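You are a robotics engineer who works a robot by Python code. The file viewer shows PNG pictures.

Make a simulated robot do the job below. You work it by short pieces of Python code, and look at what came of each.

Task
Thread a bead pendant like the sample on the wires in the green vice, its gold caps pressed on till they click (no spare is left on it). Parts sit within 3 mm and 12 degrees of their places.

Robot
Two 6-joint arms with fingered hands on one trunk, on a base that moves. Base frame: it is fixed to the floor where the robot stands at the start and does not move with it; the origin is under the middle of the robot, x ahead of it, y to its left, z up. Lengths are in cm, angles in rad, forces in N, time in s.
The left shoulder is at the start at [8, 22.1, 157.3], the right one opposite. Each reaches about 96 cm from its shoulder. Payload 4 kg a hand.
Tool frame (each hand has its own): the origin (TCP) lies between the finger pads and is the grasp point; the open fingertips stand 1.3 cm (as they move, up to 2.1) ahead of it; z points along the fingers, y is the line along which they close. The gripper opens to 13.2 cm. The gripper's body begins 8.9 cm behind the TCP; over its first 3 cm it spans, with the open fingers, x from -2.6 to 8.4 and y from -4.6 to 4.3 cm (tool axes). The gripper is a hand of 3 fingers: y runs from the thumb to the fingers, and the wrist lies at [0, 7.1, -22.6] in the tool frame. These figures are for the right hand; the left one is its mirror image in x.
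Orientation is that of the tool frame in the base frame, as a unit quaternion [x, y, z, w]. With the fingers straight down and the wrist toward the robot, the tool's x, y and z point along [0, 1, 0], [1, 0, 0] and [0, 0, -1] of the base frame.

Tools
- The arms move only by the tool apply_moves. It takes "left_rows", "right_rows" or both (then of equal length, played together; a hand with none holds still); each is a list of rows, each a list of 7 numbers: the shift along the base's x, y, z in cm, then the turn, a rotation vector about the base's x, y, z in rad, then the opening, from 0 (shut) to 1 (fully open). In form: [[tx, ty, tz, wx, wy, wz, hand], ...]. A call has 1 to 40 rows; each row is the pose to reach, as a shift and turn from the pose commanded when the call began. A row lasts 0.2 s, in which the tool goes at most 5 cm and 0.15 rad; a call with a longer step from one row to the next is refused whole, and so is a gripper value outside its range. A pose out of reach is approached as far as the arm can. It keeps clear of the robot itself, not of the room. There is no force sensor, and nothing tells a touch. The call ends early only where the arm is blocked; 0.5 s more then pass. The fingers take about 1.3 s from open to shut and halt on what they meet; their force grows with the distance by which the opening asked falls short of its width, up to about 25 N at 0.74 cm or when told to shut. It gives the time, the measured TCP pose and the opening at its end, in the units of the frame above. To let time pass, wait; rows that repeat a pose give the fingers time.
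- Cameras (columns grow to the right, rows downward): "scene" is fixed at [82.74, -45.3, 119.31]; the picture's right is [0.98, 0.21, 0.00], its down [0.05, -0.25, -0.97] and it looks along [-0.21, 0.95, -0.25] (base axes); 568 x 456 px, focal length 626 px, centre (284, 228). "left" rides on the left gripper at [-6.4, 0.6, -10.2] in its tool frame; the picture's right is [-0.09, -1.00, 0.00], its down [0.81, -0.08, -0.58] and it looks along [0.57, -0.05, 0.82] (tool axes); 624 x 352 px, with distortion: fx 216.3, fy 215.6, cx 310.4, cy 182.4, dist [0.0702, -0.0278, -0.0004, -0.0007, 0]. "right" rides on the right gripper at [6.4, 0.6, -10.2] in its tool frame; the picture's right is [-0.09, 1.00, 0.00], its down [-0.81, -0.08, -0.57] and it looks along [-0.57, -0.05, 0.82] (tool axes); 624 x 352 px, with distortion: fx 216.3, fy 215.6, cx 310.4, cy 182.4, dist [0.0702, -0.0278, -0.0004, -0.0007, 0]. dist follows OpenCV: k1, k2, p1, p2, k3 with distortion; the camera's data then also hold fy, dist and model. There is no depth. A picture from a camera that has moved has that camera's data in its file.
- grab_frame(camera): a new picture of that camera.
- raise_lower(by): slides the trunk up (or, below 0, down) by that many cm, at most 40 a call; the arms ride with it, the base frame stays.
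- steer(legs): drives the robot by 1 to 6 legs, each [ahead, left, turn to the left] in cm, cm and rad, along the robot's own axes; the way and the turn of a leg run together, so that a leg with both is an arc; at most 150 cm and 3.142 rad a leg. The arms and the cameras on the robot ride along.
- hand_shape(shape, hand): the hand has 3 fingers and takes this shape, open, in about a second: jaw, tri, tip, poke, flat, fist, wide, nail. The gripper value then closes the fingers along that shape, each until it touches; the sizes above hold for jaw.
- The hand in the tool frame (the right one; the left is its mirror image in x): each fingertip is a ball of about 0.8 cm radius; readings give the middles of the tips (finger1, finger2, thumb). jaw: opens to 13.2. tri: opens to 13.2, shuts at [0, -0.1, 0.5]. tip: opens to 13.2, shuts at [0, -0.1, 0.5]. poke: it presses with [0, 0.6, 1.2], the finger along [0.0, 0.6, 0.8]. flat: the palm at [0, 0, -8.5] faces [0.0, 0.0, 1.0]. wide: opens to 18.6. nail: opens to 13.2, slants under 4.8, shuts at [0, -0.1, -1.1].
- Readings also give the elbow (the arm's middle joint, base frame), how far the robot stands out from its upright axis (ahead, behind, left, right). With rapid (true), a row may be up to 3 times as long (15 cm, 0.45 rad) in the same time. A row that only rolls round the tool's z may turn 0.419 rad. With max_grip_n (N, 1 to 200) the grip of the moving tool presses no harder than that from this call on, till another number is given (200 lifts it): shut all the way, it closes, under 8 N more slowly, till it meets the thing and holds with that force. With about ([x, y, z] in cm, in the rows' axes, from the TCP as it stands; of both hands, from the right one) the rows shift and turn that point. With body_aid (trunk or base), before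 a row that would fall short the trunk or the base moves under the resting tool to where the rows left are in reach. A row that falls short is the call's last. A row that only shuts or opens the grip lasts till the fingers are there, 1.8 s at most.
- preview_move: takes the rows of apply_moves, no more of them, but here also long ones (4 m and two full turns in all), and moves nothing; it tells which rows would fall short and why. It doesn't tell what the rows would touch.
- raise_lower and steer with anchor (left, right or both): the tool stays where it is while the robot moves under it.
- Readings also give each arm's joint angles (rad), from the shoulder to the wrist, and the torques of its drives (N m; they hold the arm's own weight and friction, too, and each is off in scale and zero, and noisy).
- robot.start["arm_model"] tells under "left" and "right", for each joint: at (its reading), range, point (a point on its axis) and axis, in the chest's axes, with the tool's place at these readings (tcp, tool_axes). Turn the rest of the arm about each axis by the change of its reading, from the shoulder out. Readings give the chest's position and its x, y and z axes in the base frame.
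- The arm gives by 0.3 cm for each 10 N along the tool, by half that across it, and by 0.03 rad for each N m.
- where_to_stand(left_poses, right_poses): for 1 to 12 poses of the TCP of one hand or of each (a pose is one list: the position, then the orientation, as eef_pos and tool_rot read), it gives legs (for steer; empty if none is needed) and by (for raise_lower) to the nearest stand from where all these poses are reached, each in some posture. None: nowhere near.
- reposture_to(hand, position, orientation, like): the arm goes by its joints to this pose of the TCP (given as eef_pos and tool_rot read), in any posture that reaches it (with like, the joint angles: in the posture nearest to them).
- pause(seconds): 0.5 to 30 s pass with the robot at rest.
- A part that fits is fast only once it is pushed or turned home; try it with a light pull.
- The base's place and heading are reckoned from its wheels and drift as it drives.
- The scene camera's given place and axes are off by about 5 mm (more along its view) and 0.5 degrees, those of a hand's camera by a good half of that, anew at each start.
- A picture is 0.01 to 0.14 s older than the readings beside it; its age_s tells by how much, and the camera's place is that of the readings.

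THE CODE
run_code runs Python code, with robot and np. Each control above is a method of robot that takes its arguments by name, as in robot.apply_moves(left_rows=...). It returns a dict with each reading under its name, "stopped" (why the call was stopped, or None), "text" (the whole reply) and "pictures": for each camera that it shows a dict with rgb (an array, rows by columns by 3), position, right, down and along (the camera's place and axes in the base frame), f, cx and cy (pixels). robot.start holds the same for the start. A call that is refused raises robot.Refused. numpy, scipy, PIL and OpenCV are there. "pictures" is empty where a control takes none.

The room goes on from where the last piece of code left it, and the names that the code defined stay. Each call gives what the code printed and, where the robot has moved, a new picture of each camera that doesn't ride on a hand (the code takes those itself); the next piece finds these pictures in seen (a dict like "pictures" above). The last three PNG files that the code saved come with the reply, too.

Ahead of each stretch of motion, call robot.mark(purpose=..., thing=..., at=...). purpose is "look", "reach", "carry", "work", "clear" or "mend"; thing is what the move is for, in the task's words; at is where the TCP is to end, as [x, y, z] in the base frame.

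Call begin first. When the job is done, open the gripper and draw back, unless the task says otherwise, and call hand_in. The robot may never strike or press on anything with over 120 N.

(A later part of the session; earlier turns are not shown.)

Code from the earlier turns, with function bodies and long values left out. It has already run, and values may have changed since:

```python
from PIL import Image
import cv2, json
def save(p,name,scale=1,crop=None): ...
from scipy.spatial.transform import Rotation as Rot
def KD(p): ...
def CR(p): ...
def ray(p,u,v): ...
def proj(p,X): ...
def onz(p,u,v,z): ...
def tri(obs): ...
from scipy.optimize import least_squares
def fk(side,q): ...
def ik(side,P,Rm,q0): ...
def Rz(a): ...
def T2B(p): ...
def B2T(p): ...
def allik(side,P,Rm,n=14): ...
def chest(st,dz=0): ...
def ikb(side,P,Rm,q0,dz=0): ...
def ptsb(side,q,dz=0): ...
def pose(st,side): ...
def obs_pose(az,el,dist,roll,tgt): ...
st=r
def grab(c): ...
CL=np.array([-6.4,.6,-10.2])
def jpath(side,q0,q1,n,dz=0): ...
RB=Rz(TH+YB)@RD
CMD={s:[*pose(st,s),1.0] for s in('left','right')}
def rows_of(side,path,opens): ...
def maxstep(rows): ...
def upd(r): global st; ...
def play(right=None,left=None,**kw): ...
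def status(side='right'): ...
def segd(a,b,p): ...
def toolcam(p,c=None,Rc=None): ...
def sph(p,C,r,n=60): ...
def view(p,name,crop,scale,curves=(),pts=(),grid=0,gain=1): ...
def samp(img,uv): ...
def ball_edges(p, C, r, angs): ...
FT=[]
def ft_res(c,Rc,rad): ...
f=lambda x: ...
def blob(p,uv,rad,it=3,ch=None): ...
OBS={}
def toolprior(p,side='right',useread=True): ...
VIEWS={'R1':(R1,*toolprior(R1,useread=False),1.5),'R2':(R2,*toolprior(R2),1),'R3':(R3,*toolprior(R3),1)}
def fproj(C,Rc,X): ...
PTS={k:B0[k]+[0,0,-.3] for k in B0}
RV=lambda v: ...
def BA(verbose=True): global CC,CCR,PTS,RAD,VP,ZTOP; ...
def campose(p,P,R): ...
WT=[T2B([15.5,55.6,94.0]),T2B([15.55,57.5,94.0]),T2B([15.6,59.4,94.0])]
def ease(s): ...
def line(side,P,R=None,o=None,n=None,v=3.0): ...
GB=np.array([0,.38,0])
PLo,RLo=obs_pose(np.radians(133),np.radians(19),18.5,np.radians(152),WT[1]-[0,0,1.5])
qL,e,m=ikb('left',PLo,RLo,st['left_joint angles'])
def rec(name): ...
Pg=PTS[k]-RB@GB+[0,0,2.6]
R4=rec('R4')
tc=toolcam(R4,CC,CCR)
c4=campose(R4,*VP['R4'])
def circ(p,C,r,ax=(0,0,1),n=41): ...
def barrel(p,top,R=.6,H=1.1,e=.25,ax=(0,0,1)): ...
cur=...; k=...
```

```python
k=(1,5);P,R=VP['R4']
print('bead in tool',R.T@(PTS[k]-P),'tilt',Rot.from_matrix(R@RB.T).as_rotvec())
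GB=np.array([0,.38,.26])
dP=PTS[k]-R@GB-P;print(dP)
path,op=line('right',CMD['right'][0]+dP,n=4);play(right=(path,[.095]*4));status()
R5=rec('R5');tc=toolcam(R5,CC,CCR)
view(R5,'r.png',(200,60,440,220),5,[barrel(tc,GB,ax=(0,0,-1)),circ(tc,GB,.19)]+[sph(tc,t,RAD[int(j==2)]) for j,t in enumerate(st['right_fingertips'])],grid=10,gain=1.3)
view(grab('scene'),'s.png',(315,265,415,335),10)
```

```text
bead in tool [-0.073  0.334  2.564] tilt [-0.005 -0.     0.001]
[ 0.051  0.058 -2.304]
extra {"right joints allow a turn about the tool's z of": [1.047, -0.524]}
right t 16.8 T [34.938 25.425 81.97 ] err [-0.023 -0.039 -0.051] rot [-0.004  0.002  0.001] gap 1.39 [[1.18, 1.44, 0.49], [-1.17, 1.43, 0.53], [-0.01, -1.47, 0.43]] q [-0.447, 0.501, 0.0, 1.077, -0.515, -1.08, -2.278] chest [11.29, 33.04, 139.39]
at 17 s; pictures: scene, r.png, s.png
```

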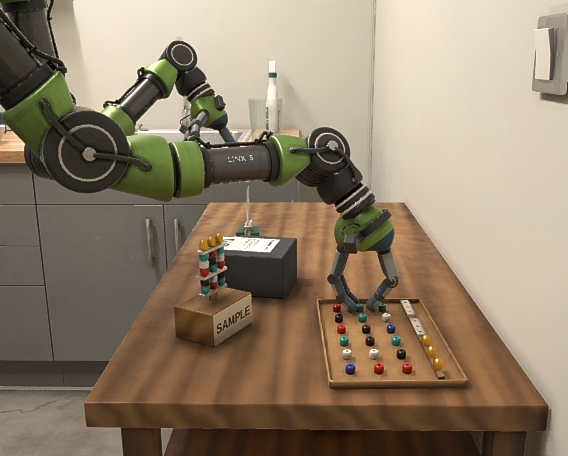

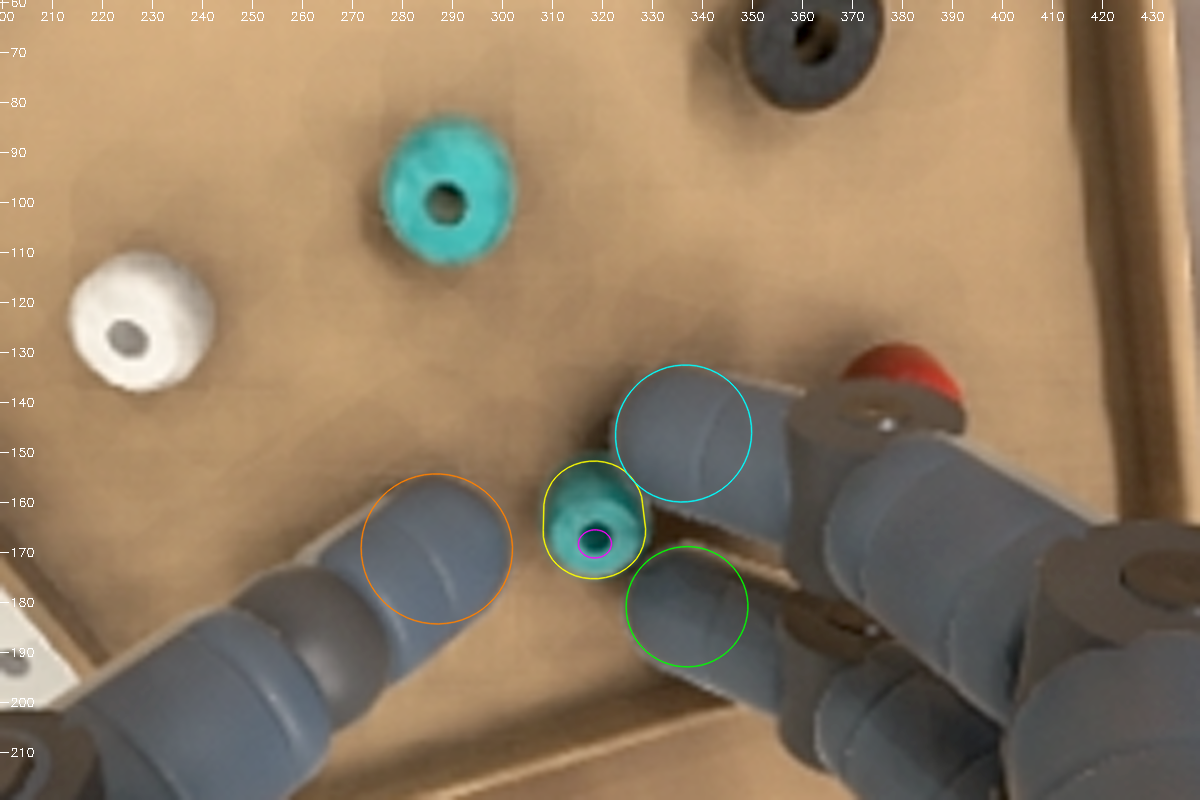

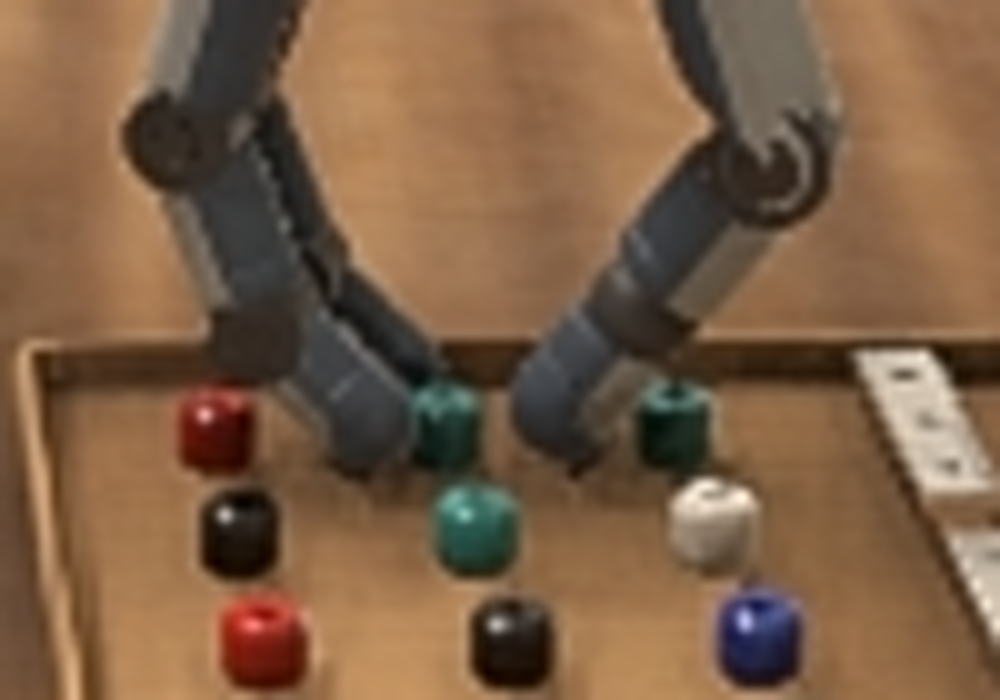

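```python
def grip(o,n=1,**kw):
    P,R,_=CMD['right'];return play(right=([(P,R)]*n,[o]*n),**kw)
grip(0,max_grip_n=4);status()
R6=grab('right');tc=toolcam(R6,CC,CCR)
a=view(R5,None,(270,120,370,210),7,grid=10,gain=1.3)
b=view(R6,None,(270,120,370,210),7,[barrel(tc,GB,ax=(0,0,-1)),circ(tc,GB,.19)],grid=10,gain=1.3)
Image.fromarray(np.hstack([a,b])).save('r.png')
view(grab('scene'),'s.png',(315,265,415,335),10)
```

```text
extra {"right joints allow a turn about the tool's z of": [1.047, -0.524]}
right t 18.0 T [34.945 25.414 82.   ] err [-0.013 -0.049 -0.021] rot [-0.004  0.002  0.001] gap 0.32 [[1.18, 0.64, 0.49], [-1.2, 0.63, 0.55], [-0.03, -0.98, 0.28]] q [-0.447, 0.501, 0.0, 1.077, -0.515, -1.08, -2.278] chest [11.29, 33.04, 139.39]
at 18 s; pictures: scene, r.png, s.png
```

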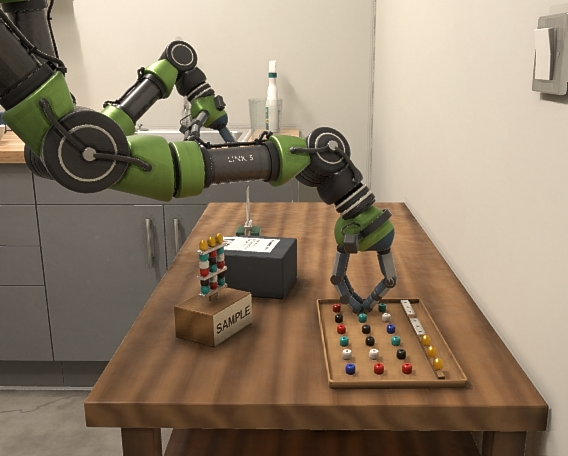

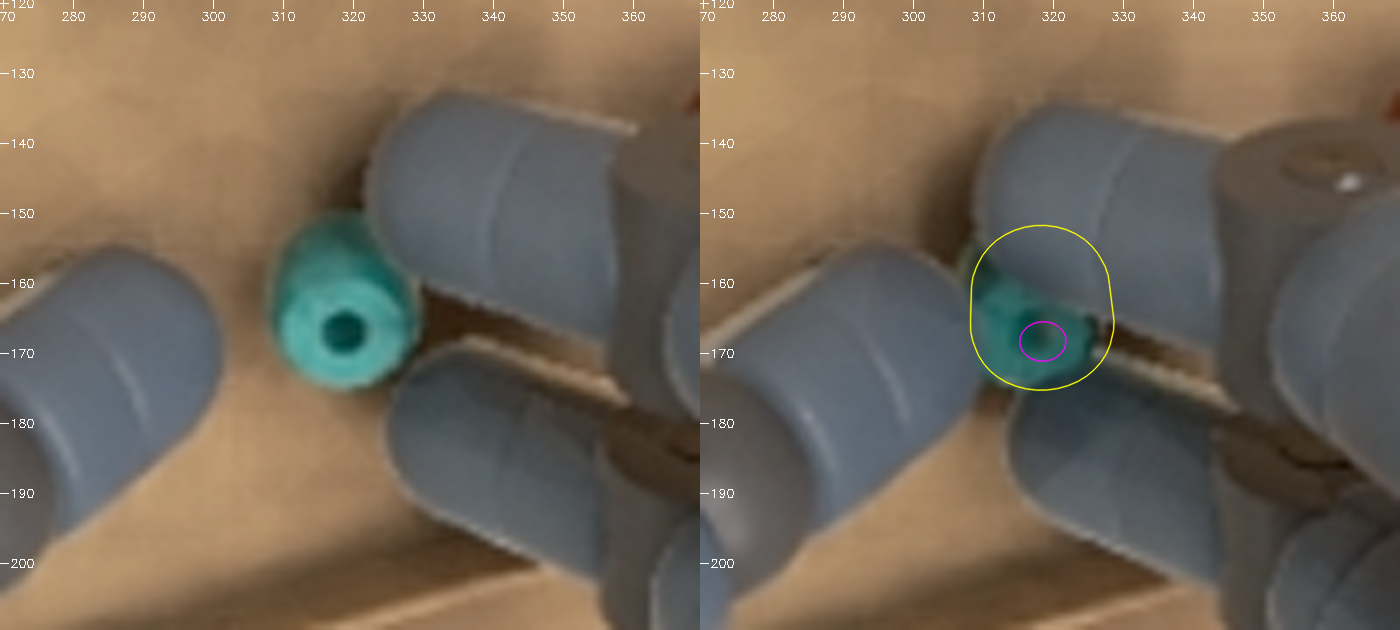

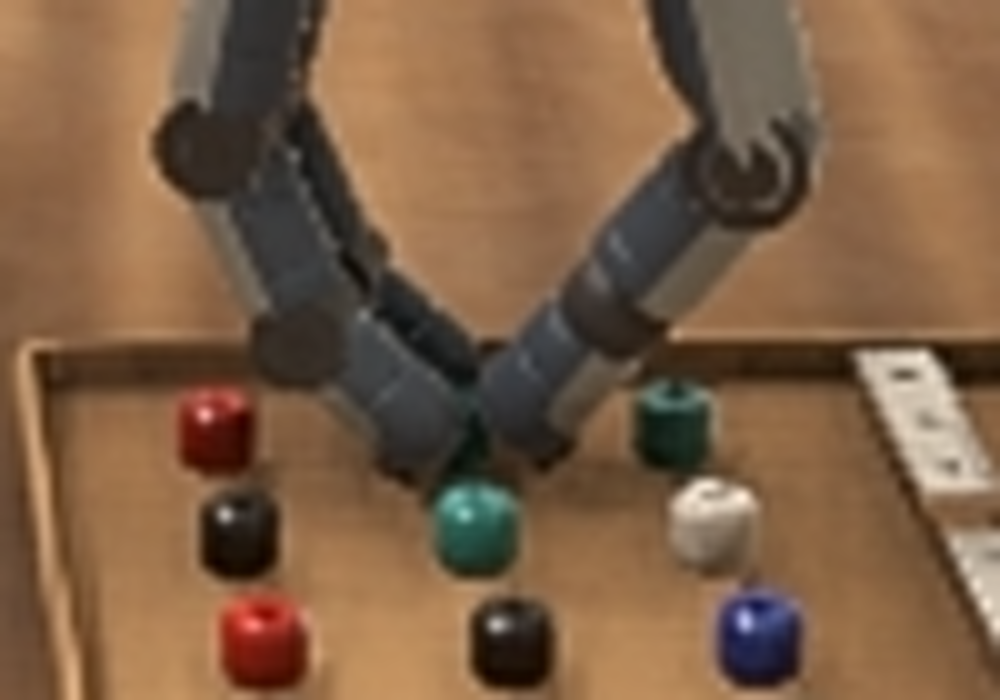

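```python
def grabn(c,n=4):
    ps=[grab(c) for _ in range(n)];p=ps[0];p['rgb']=np.clip(np.mean([q['rgb'].astype(float) for q in ps],0)+.5,0,255).astype(np.uint8);return p
R6=grabn('right',6);tc=toolcam(R6,CC,CCR)
a=view(R6,None,(295,140,340,185),14,grid=10,gain=1.7)
ax=RV([-.3,0,0])@[0,0,-1.];print(ax)
top=np.array([0.02,.33,.26])
b=view(R6,None,(295,140,340,185),14,[barrel(tc,top,ax=ax),circ(tc,top,.19,ax),circ(tc,top,.45,ax)]+[sph(tc,t,RAD[int(j==2)]) for j,t in enumerate(st['right_fingertips'])],grid=10,gain=1.7)
Image.fromarray(np.hstack([a,b])).save('r.png')
view(grabn('scene',6),'s.png',(345,292,380,327),24,gain=1.8)
L6=grabn('left',6);view(L6,'l.png',(270,120,340,180),14,gain=1.3)
```

```text
[ 0.    -0.296 -0.955]
at 18 s; pictures: r.png, s.png, l.png
```

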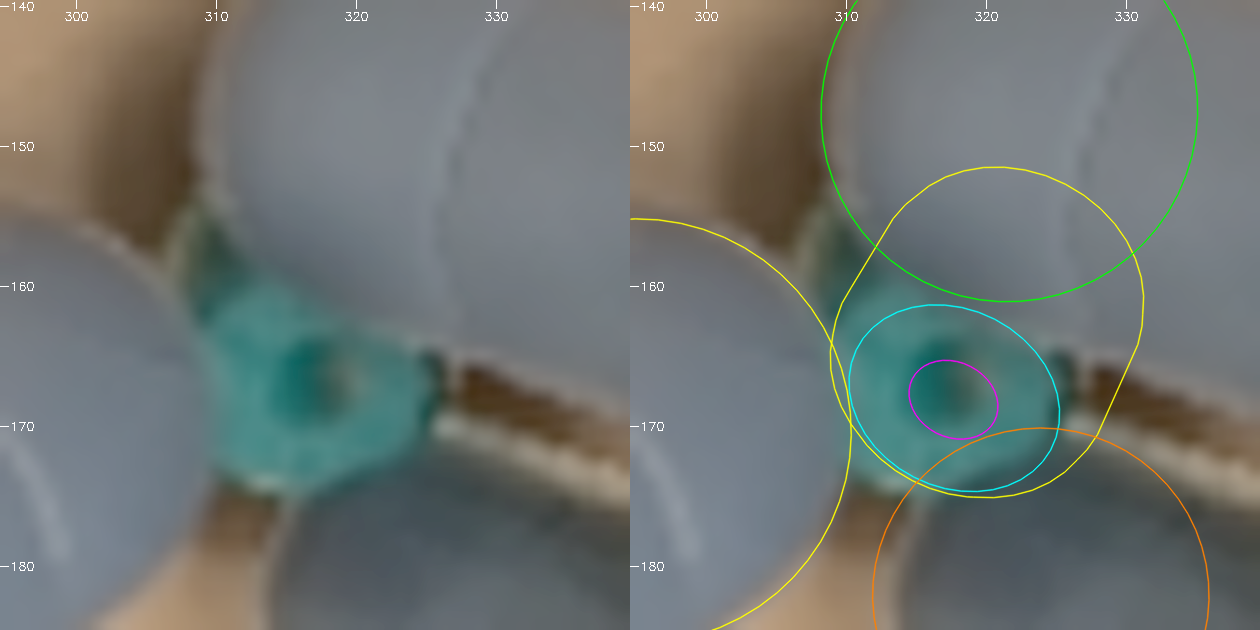

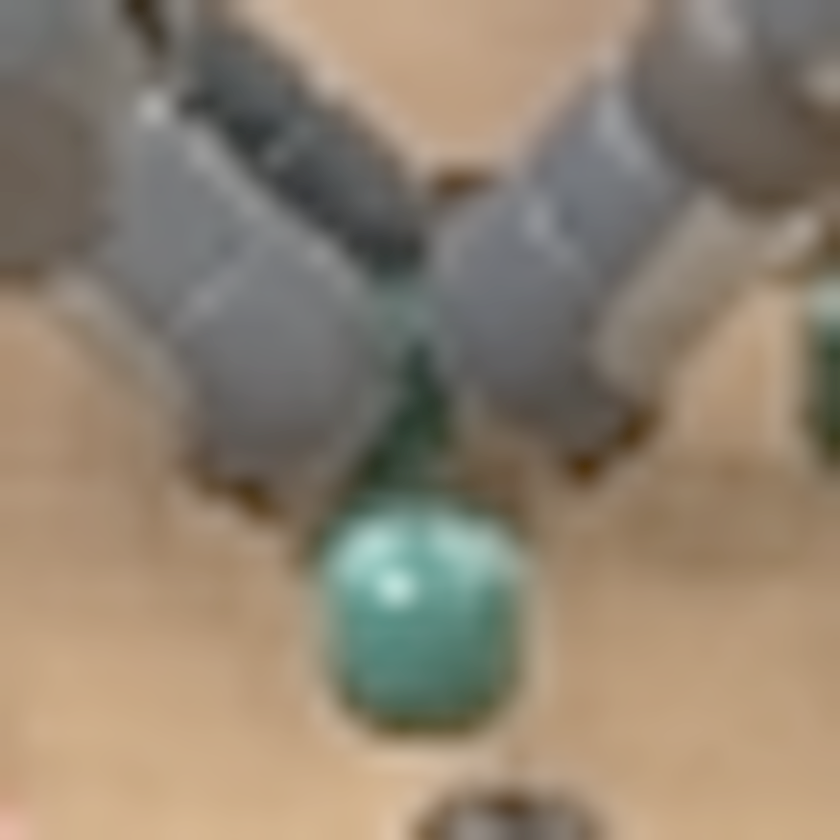

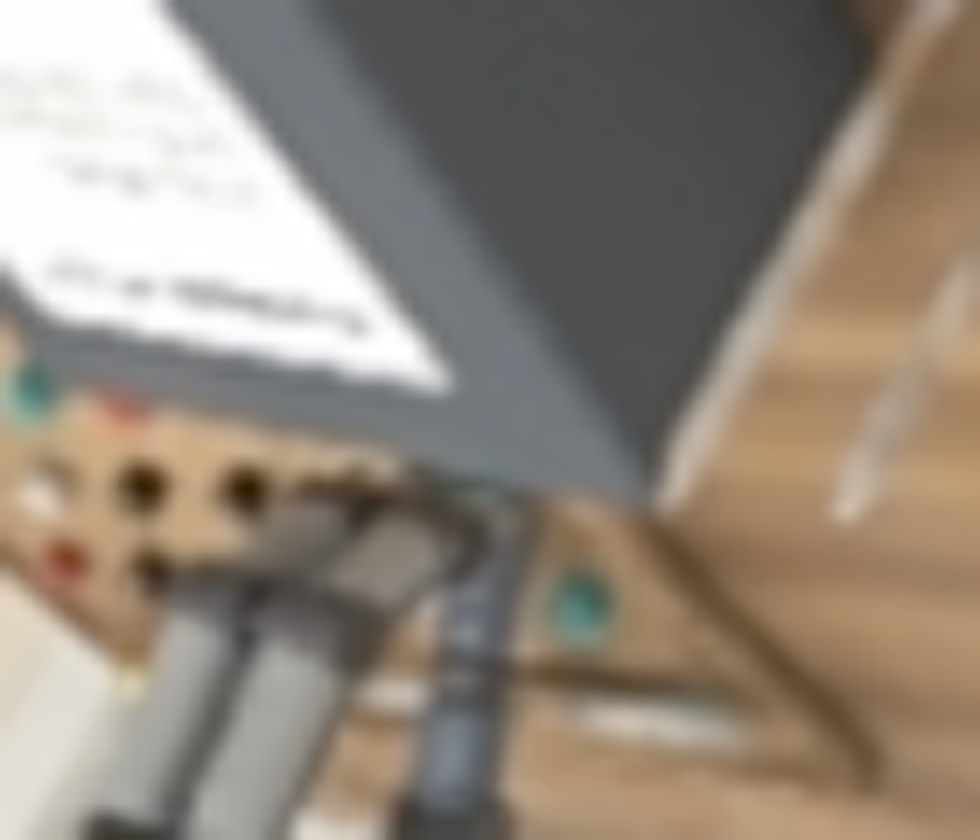

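```python
c5=campose(R5,*VIEWS['R5'][1:3])
for k in [(2,3),(1,4),(2,4),(1,5),'B2a']:
    uv=proj(c5,PTS[k]);rad=.33*216/((PTS[k]-c5['position'])@c5['along'])
    b=blob(R5,uv,rad,5)
    if b is not None: OBS['R5'][k]=b;print(k,b-uv)
BA();P,R=VP['R5'];print('bead in tool',R.T@(PTS[(1,5)]-P))
robot.mark(purpose='carry',thing='teal bead',at=list(map(float,WT[2]+[0,0,1])))
P0=CMD['right'][0];play(right=([(P0+[0,0,z],RB) for z in (.4,1.1,2.0,2.8,3.2)],[0]*5));status()
R7=grabn('right',3)
a=view(R6,None,(280,130,350,200),9,grid=10,gain=1.5);b=view(R7,None,(280,130,350,200),9,grid=10,gain=1.5)
Image.fromarray(np.hstack([a,b])).save('r.png')
view(grabn('scene',3),'s.png',(335,260,395,325),14,gain=1.5)
```

```text
(2, 3) [ 0.461 -0.497]
(1, 4) [-0.153 -0.592]
(2, 4) [-0.159 -0.76 ]
(1, 5) [-0.156 -0.941]
B2a [ 0.519 -0.981]
cam [ 0.128 -0.02  -0.204] [-0.001 -0.005 -0.002] sd [0.044 0.06  0.056 0.002 0.003 0.003] rad [0.74  0.879] ztop 81.68412742893126 0.09465057191499963 cost 20.998719934822013 315
[[-0.002 -0.043  0.006 -0.     0.001 -0.   ]
 [ 0.009 -0.     0.019 -0.    -0.     0.   ]
 [ 0.019 -0.001 -0.015  0.     0.    -0.001]
 [-0.023  0.011 -0.042 -0.     0.     0.   ]
 [-0.005  0.009  0.035  0.    -0.    -0.   ]]
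bead in tool [0.045 0.408 0.327]
extra {"right joints allow a turn about the tool's z of": [1.396, -0.524]}
right t 19.6 T [34.903 25.453 85.17 ] err [-0.063 -0.019 -0.051] rot [-0.004  0.002  0.001] gap 0.0 [[1.21, 0.53, 0.47], [-1.17, 0.47, 0.38], [0.0, -0.76, 0.27]] q [-0.449, 0.494, 0.0, 1.18, -0.492, -1.164, -2.328] chest [11.29, 33.04, 139.39]
at 20 s; pictures: scene, r.png, s.png
```

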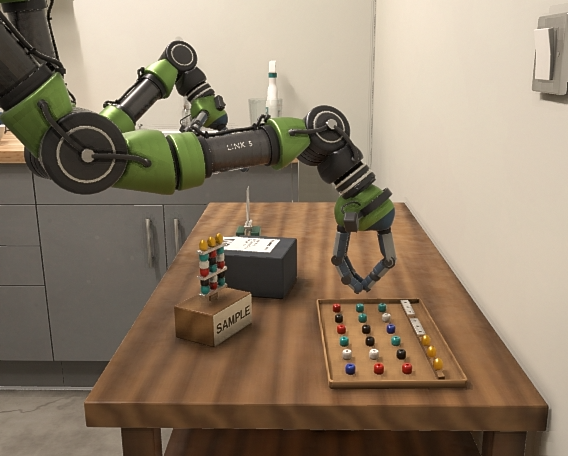

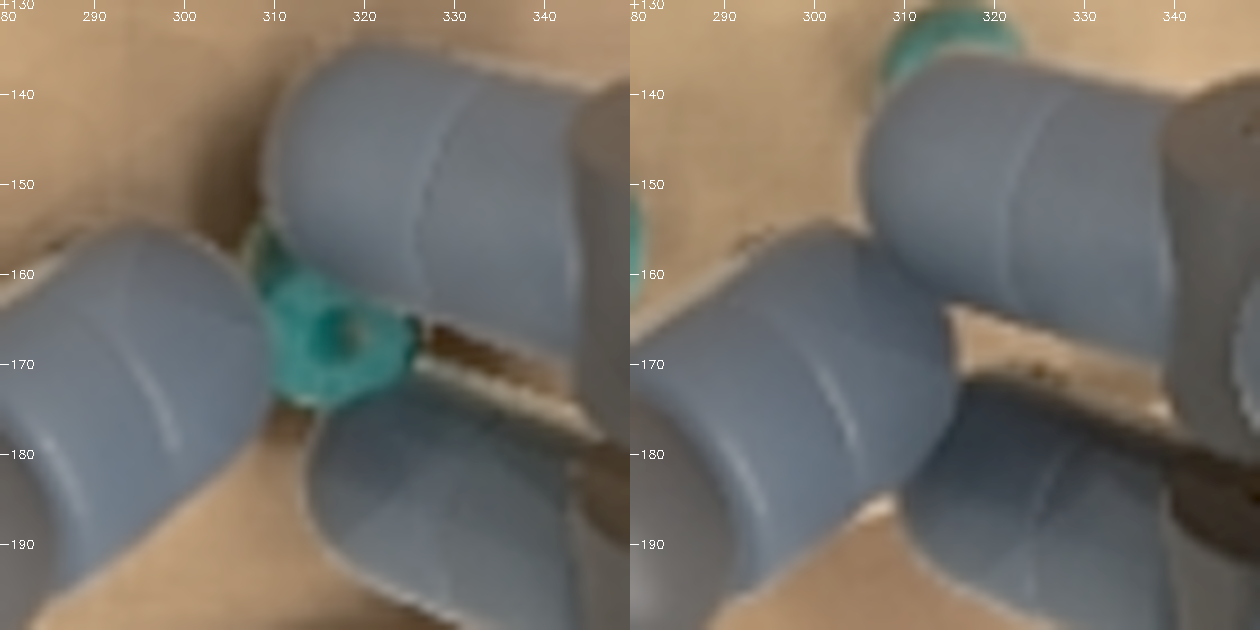

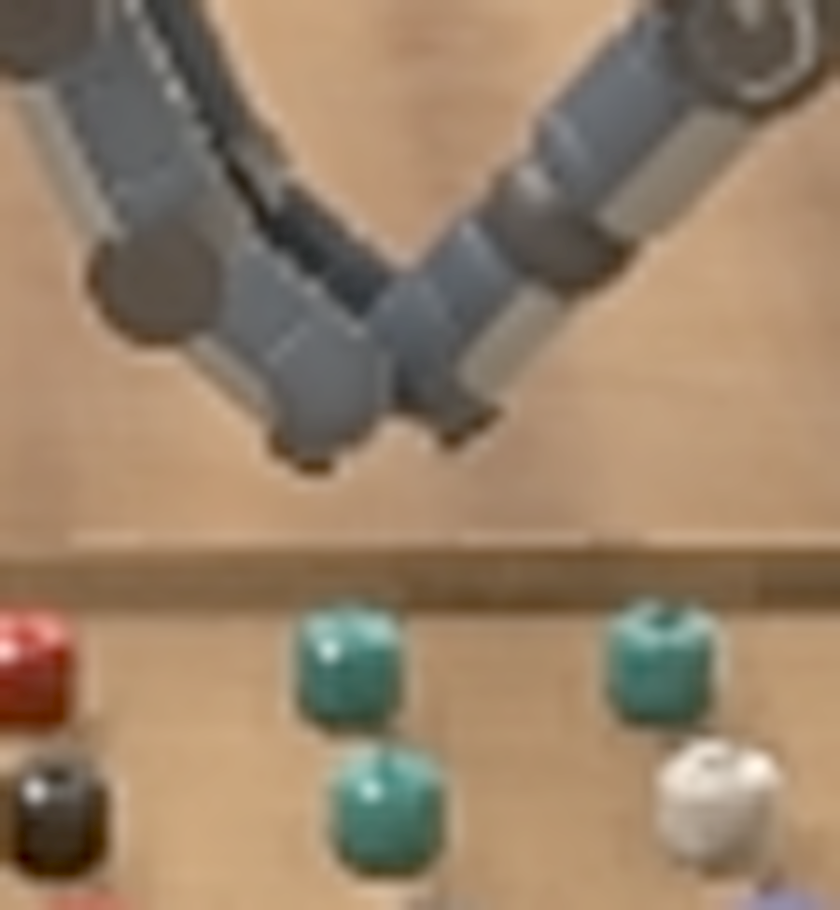

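```python
robot.mark(purpose='mend',thing='teal bead (grip anew with the nail pinch)',at=list(map(float,CMD['right'][0]-[0,0,4])))
upd(robot.hand_shape(shape='nail',hand='right'));CMD['right'][2]=1.0;status()
grip(.13);status()
R8=grabn('right',3);tc=toolcam(R8,CC,CCR)
view(R8,'r.png',(230,100,410,240),7,[sph(tc,t,RAD[int(j==2)]) for j,t in enumerate(st['right_fingertips'])],grid=10,gain=1.3)
view(grabn('scene',6),'s.png',(325,250,405,325),14,gain=1.5)
```

```text
right t 20.5 T [34.915 25.461 85.18 ] err [-0.053 -0.009 -0.041] rot [-0.004  0.002  0.001] gap 12.97 [[1.17, 6.98, 0.64], [-1.14, 6.68, 0.75], [0.03, -6.98, 0.63]] q [-0.449, 0.494, 0.0, 1.18, -0.492, -1.164, -2.328] chest [11.29, 33.04, 139.39]
extra {"right joints allow a turn about the tool's z of": [1.396, -0.524]}
right t 23.3 T [34.915 25.461 85.17 ] err [-0.053 -0.009 -0.051] rot [-0.004  0.002  0.001] gap 1.69 [[1.22, 1.67, -1.16], [-1.21, 1.68, -1.03], [0.0, -1.85, -1.13]] q [-0.449, 0.494, 0.0, 1.18, -0.492, -1.164, -2.328] chest [11.29, 33.04, 139.39]
at 23 s; pictures: scene, r.png, s.png
```

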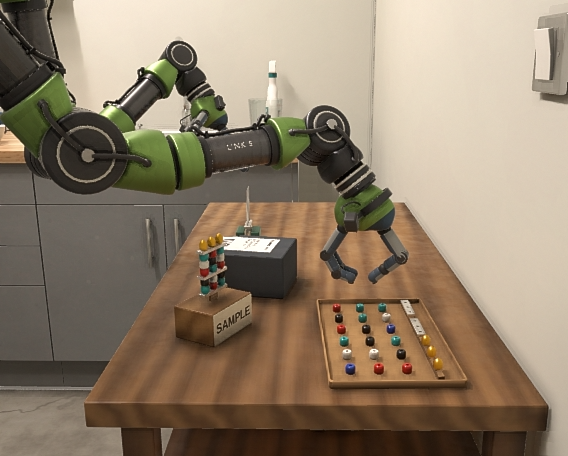

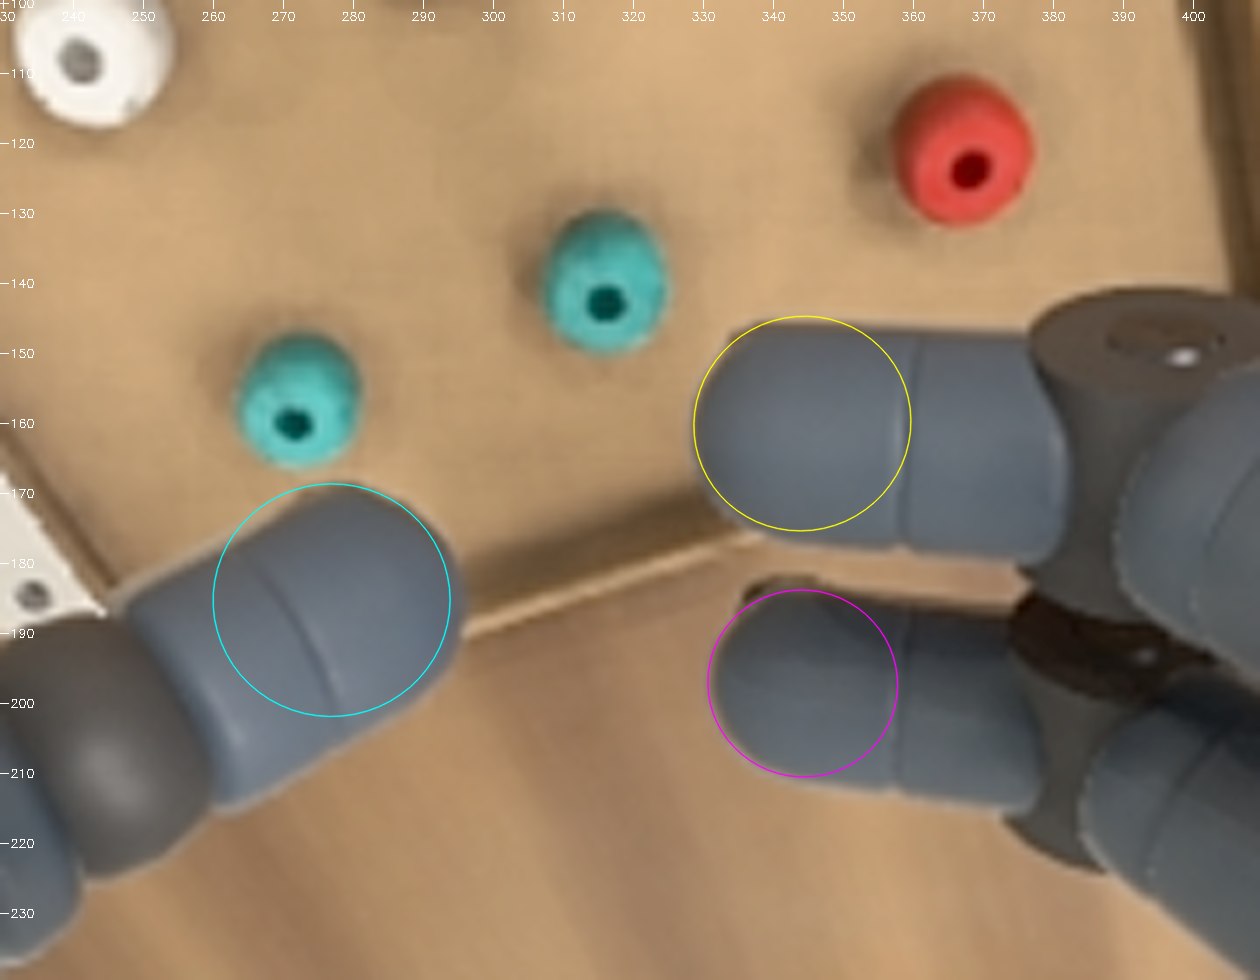

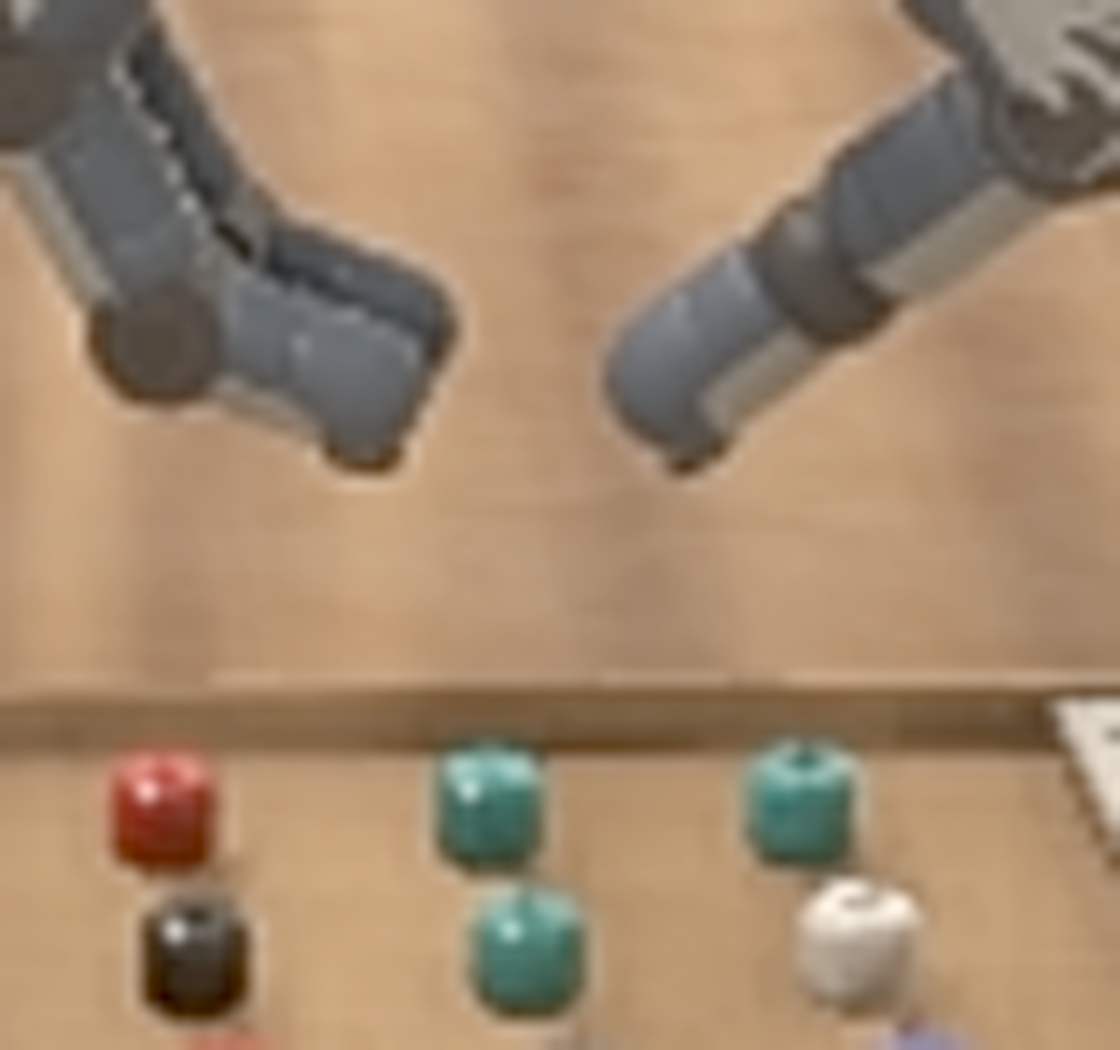

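```python
VIEWS['R8']=(R8,*toolprior(R8),1);OBS['R8']={}
c8=campose(R8,*VIEWS['R8'][1:3])
for k in [(2,3),(1,4),(2,4),(1,5),(0,5),(2,5),'B2a','B2b','B1c']:
    uv=proj(c8,PTS[k]);rad=.33*216/((PTS[k]-c8['position'])@c8['along'])
    b=blob(R8,uv,rad,5)
    if b is not None:
        print(k,b-uv)
        if k!=(1,5): OBS['R8'][k]=b
        else: b15=b
BA(False);c8=campose(R8,*VP['R8']);X=onz(c8,*b15,ZTOP);print('moved',X-PTS[(1,5)],ZTOP)
OBS['R8']['t']=b15;PTS['t']=X;del OBS['R8']['t']
upd(robot.hand_shape(shape='jaw',hand='right'));CMD['right'][2]=1.0
P,R=VP['R8'];dP=X-R@np.array([0,.38,1.7])-P;print(dP)
path,op=line('right',CMD['right'][0]+dP,n=7);play(right=(path,[.1]*7));status()
R9=grabn('right',3);tc=toolcam(R9,CC,CCR)
view(R9,'r.png',(230,100,410,240),7,[sph(tc,t,RAD[int(j==2)]) for j,t in enumerate(st['right_fingertips'])],grid=10,gain=1.3)
view(grabn('scene',6),'s.png',(325,250,405,325),14,gain=1.5)
```

```text
(2, 3) [ 1.434 -0.689]
(1, 4) [ 1.119 -0.724]
(2, 4) [ 1.059 -0.574]
(1, 5) [-0.074 -0.756]
(0, 5) [ 0.982 -0.489]
(2, 5) [ 1.221 -0.576]
B2a [ 1.038 -0.668]
B2b [ 0.99  -0.554]
B1c [ 1.412 -0.665]
moved [ 0.068 -0.027  0.001] 81.66886724198451
[ 0.073 -0.085 -1.841]
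extra {"right joints allow a turn about the tool's z of": [1.222, -0.524]}
right t 26.3 T [35.028 25.273 83.29 ] err [ 0.024 -0.084 -0.089] rot [-0.004  0.002  0.001] gap 1.95 [[1.22, 1.82, 0.5], [-1.18, 1.69, 0.42], [-0.03, -1.81, 0.36]] q [-0.445, 0.497, 0.0, 1.117, -0.504, -1.112, -2.302] chest [11.29, 33.04, 139.39]
at 26 s; pictures: scene, r.png, s.png
```

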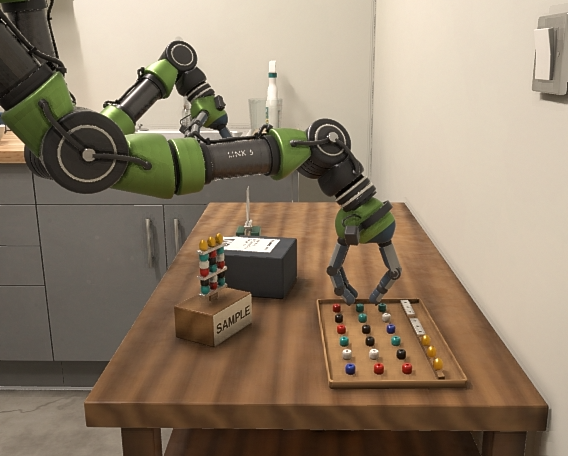

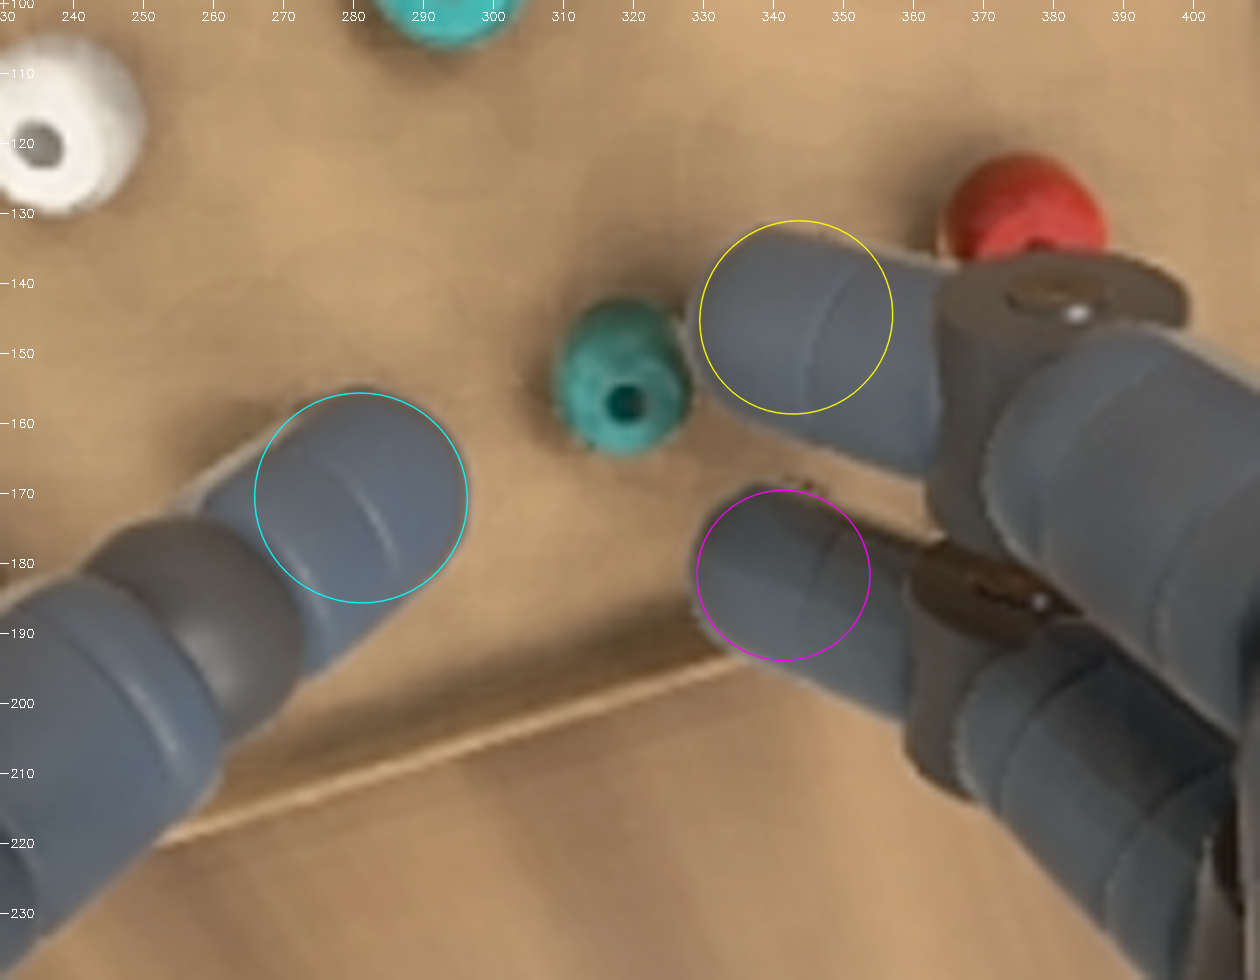

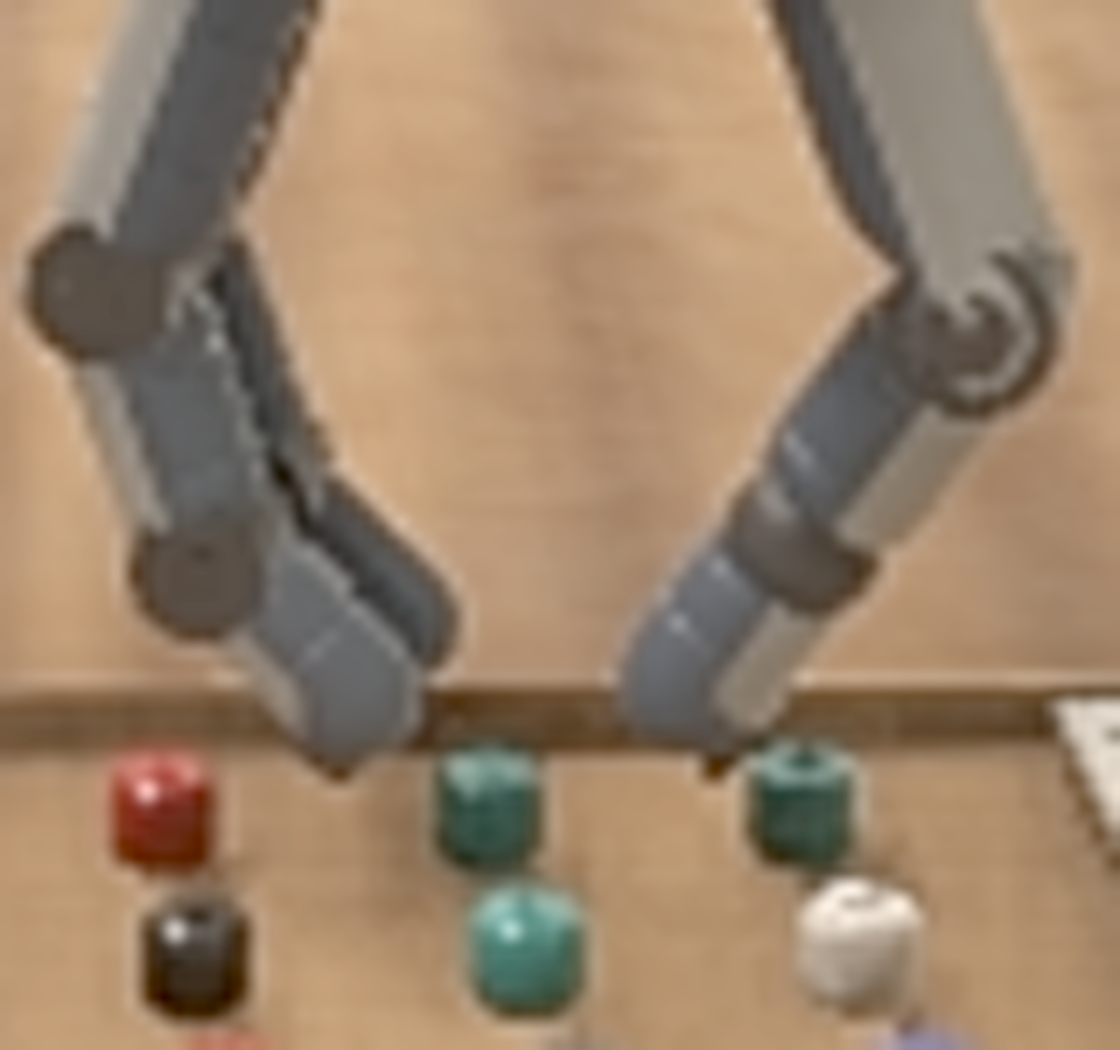

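```python
R9=grabn('right',2)
def locate(p,name,keys,skip=()):
    P,R=toolprior(p);c=campose(p,P,R);ob={}
    for k in keys:
        uv=proj(c,PTS[k]);dep=(PTS[k]-c['position'])@c['along']
        if dep<3: continue
        b=blob(p,uv,.33*216/dep,5)
        if b is not None and np.linalg.norm(b-uv)<4: ob[k]=b
    kk=[k for k in ob if k not in skip]
    def f(d):
        Rt=RV(d[3:])@R
        return np.r_[d[:3]/.07,d[3:]/.002,((fproj(P+d[:3]+Rt@CC,Rt@CCR,[PTS[k] for k in kk])-np.array([ob[k] for k in kk]))/.25).ravel()]
    s=least_squares(f,np.zeros(6),loss='soft_l1');d=s.x
    return P+d[:3],RV(d[3:])@R,ob,s.fun[6:].reshape(-1,2)*.25
PTS[(1,5)]=PTS.pop('t')
for v in OBS: OBS[v].pop((1,5),None)
P,R,ob,res=locate(R9,'R9',[(2,3),(1,4),(2,4),(1,5),'B2a','B1c']);print(res,R.T@(PTS[(1,5)]-P),P-CMD['right'][0])
dP=PTS[(1,5)]-R@np.array([0,.33,.03])-P;print(dP)
path,op=line('right',CMD['right'][0]+dP,n=4);play(right=(path,[.1]*4));status()
R10=grabn('right',3);tc=toolcam(R10,CC,CCR)
P,R,ob,res=locate(R10,'R10',[(2,3),(1,4),(2,4),(1,5),'B2a','B1c']);print(res,R.T@(PTS[(1,5)]-P),P-CMD['right'][0])
view(R10,'r.png',(230,100,410,240),7,[sph(tc,t,RAD[int(j==2)]) for j,t in enumerate(st['right_fingertips'])],grid=10,gain=1.3)
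view(grabn('scene',6),'s.png',(325,265,405,330),14,gain=1.5)
print(st['right_joint torques'],R9['st']['right_joint torques'],R5['st']['right_joint torques'])
```

```text
[[ 0.058  0.001]
 [ 0.012 -0.002]
 [ 0.029 -0.096]
 [-0.104  0.081]
 [-0.048 -0.007]
 [-0.017  0.031]] [-0.02   0.457  1.618] [ 0.025 -0.039 -0.093]
[-0.127  0.024 -1.588]
extra {"right joints allow a turn about the tool's z of": [1.047, -0.524]}
right t 27.6 T [34.92  25.388 81.74 ] err [ 0.02  -0.018 -0.052] rot [-0.004  0.002  0.001] gap 1.34 [[1.18, 1.49, 0.44], [-1.19, 1.38, 0.5], [-0.05, -1.48, 0.38]] q [-0.447, 0.501, 0.0, 1.072, -0.515, -1.075, -2.276] chest [11.3, 32.98, 139.32]
[[ 0.044  0.085]
 [-0.142 -0.043]
 [ 0.049 -0.083]
 [ 0.12   0.068]
 [-0.012  0.088]
 [-0.063 -0.062]] [0.044 0.308 0.198] [0.007 0.007 0.075]
[-1.01, 18.88, 0.29, 6.29, -0.28, 0.44, 0.02] [-1.2, 20.35, 0.42, 7.14, -0.49, 0.45, 0.0] [-0.93, 20.18, 0.39, 7.23, -0.5, 0.47, 0.0]
at 28 s; pictures: scene, r.png, s.png
```

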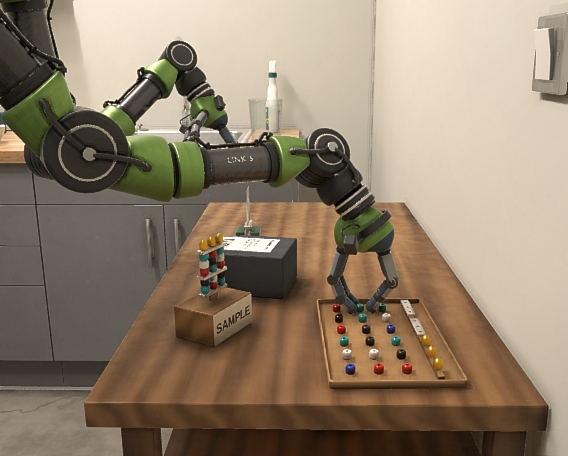

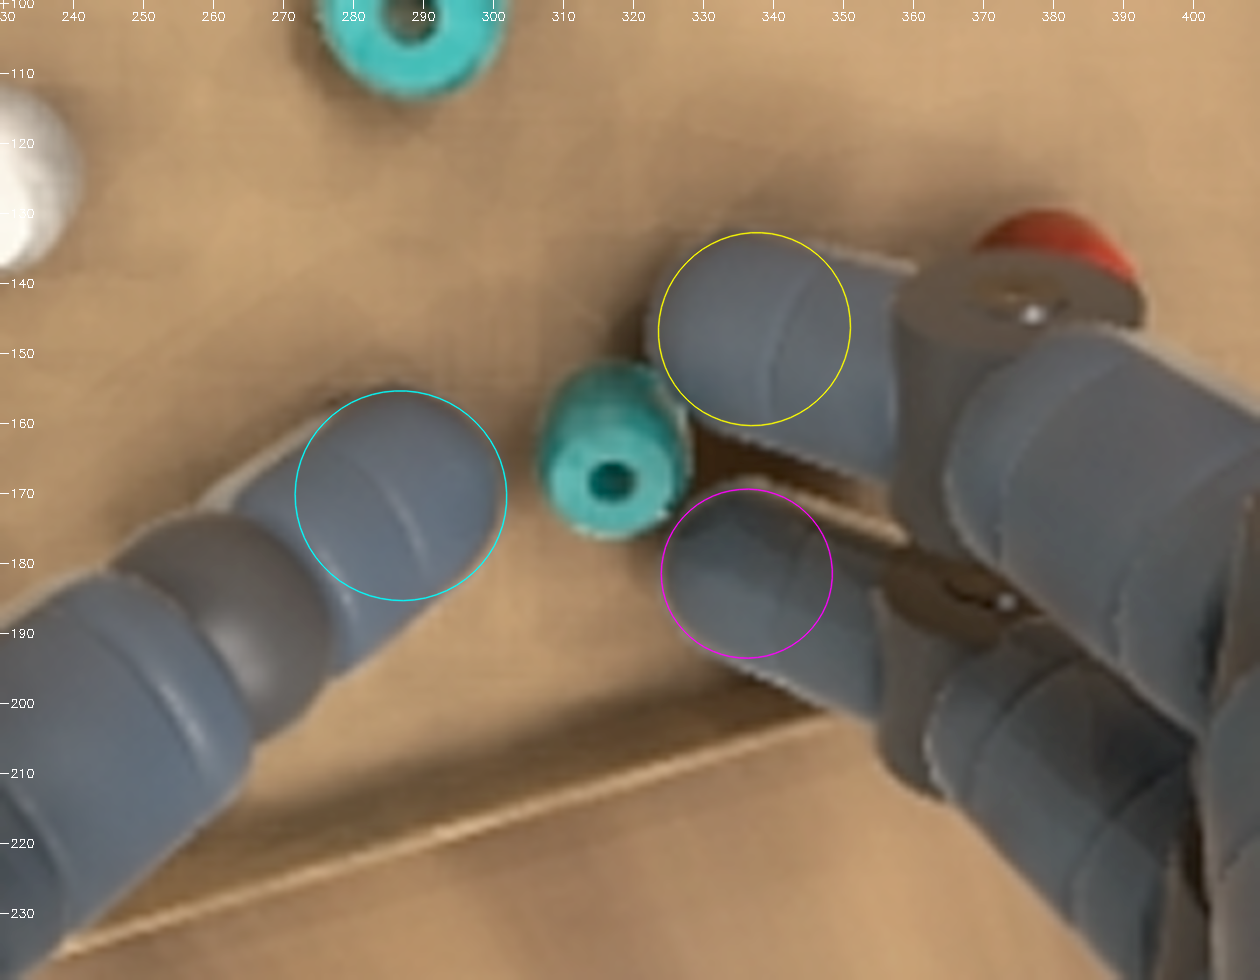

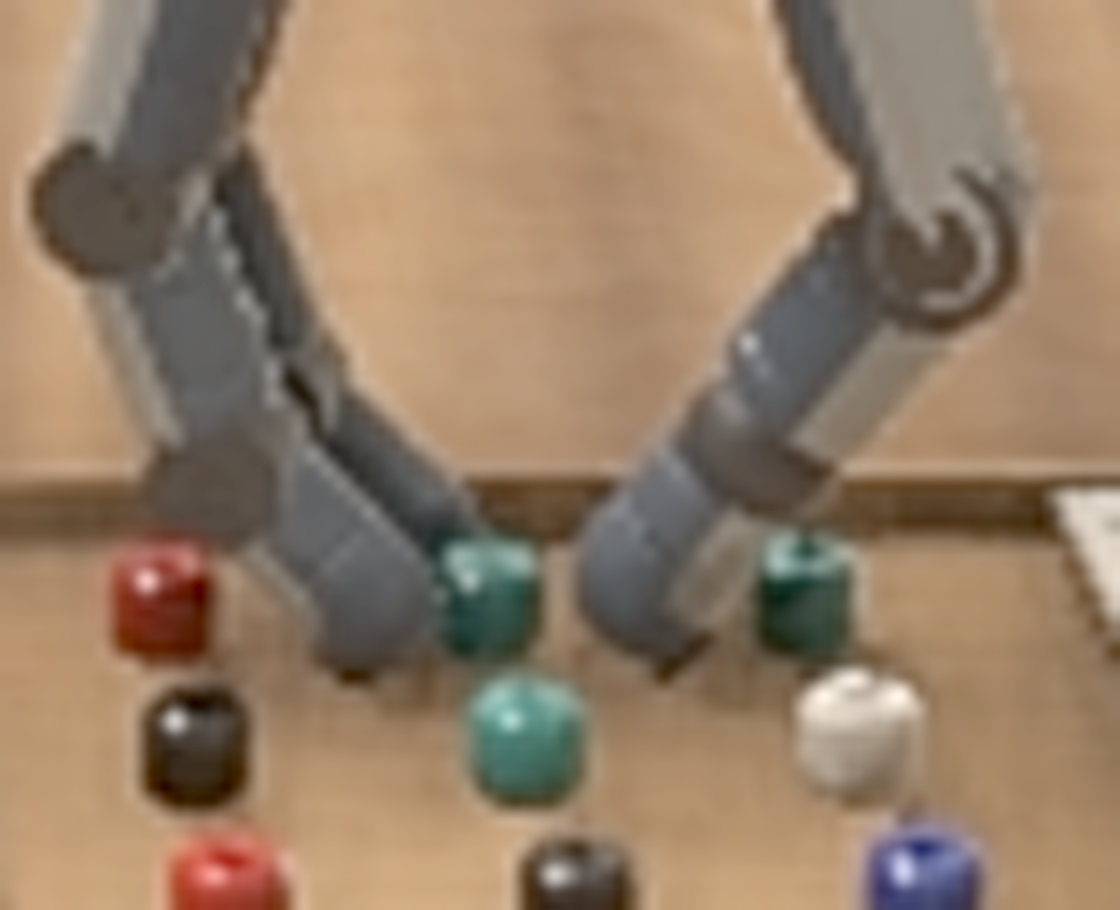

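```python
P0=CMD['right'][0]+[0,0,.08]
play(right=([(P0,RB)],[0]),max_grip_n=2);status()
R11=grabn('right',2)
P,R,ob,res=locate(R11,'',[(2,3),(1,4),(2,4),'B2a','B1c']);print(R.T@(PTS[(1,5)]-P),st['right_joint torques'])
a=view(R11,None,(280,130,350,200),9,grid=10,gain=1.5)
Image.fromarray(np.hstack([view(R6,None,(280,130,350,200),9,grid=10,gain=1.5),a])).save('r.png')
```

```text
extra {"right joints allow a turn about the tool's z of": [1.047, -0.524]}
right t 28.5 T [34.994 25.403 81.91 ] err [0.09  0.012 0.038] rot [-0.003  0.     0.001] gap 0.18 [[1.22, 1.04, 0.59], [-1.18, 0.76, 0.61], [0.01, -1.33, 0.4]] q [-0.447, 0.501, 0.0, 1.073, -0.515, -1.075, -2.276] chest [11.27, 32.98, 139.31]
[0.072 0.307 0.268] [-0.48, 17.92, 0.34, 6.45, -0.41, 0.33, -0.1]
at 28 s; pictures: scene, r.png
```

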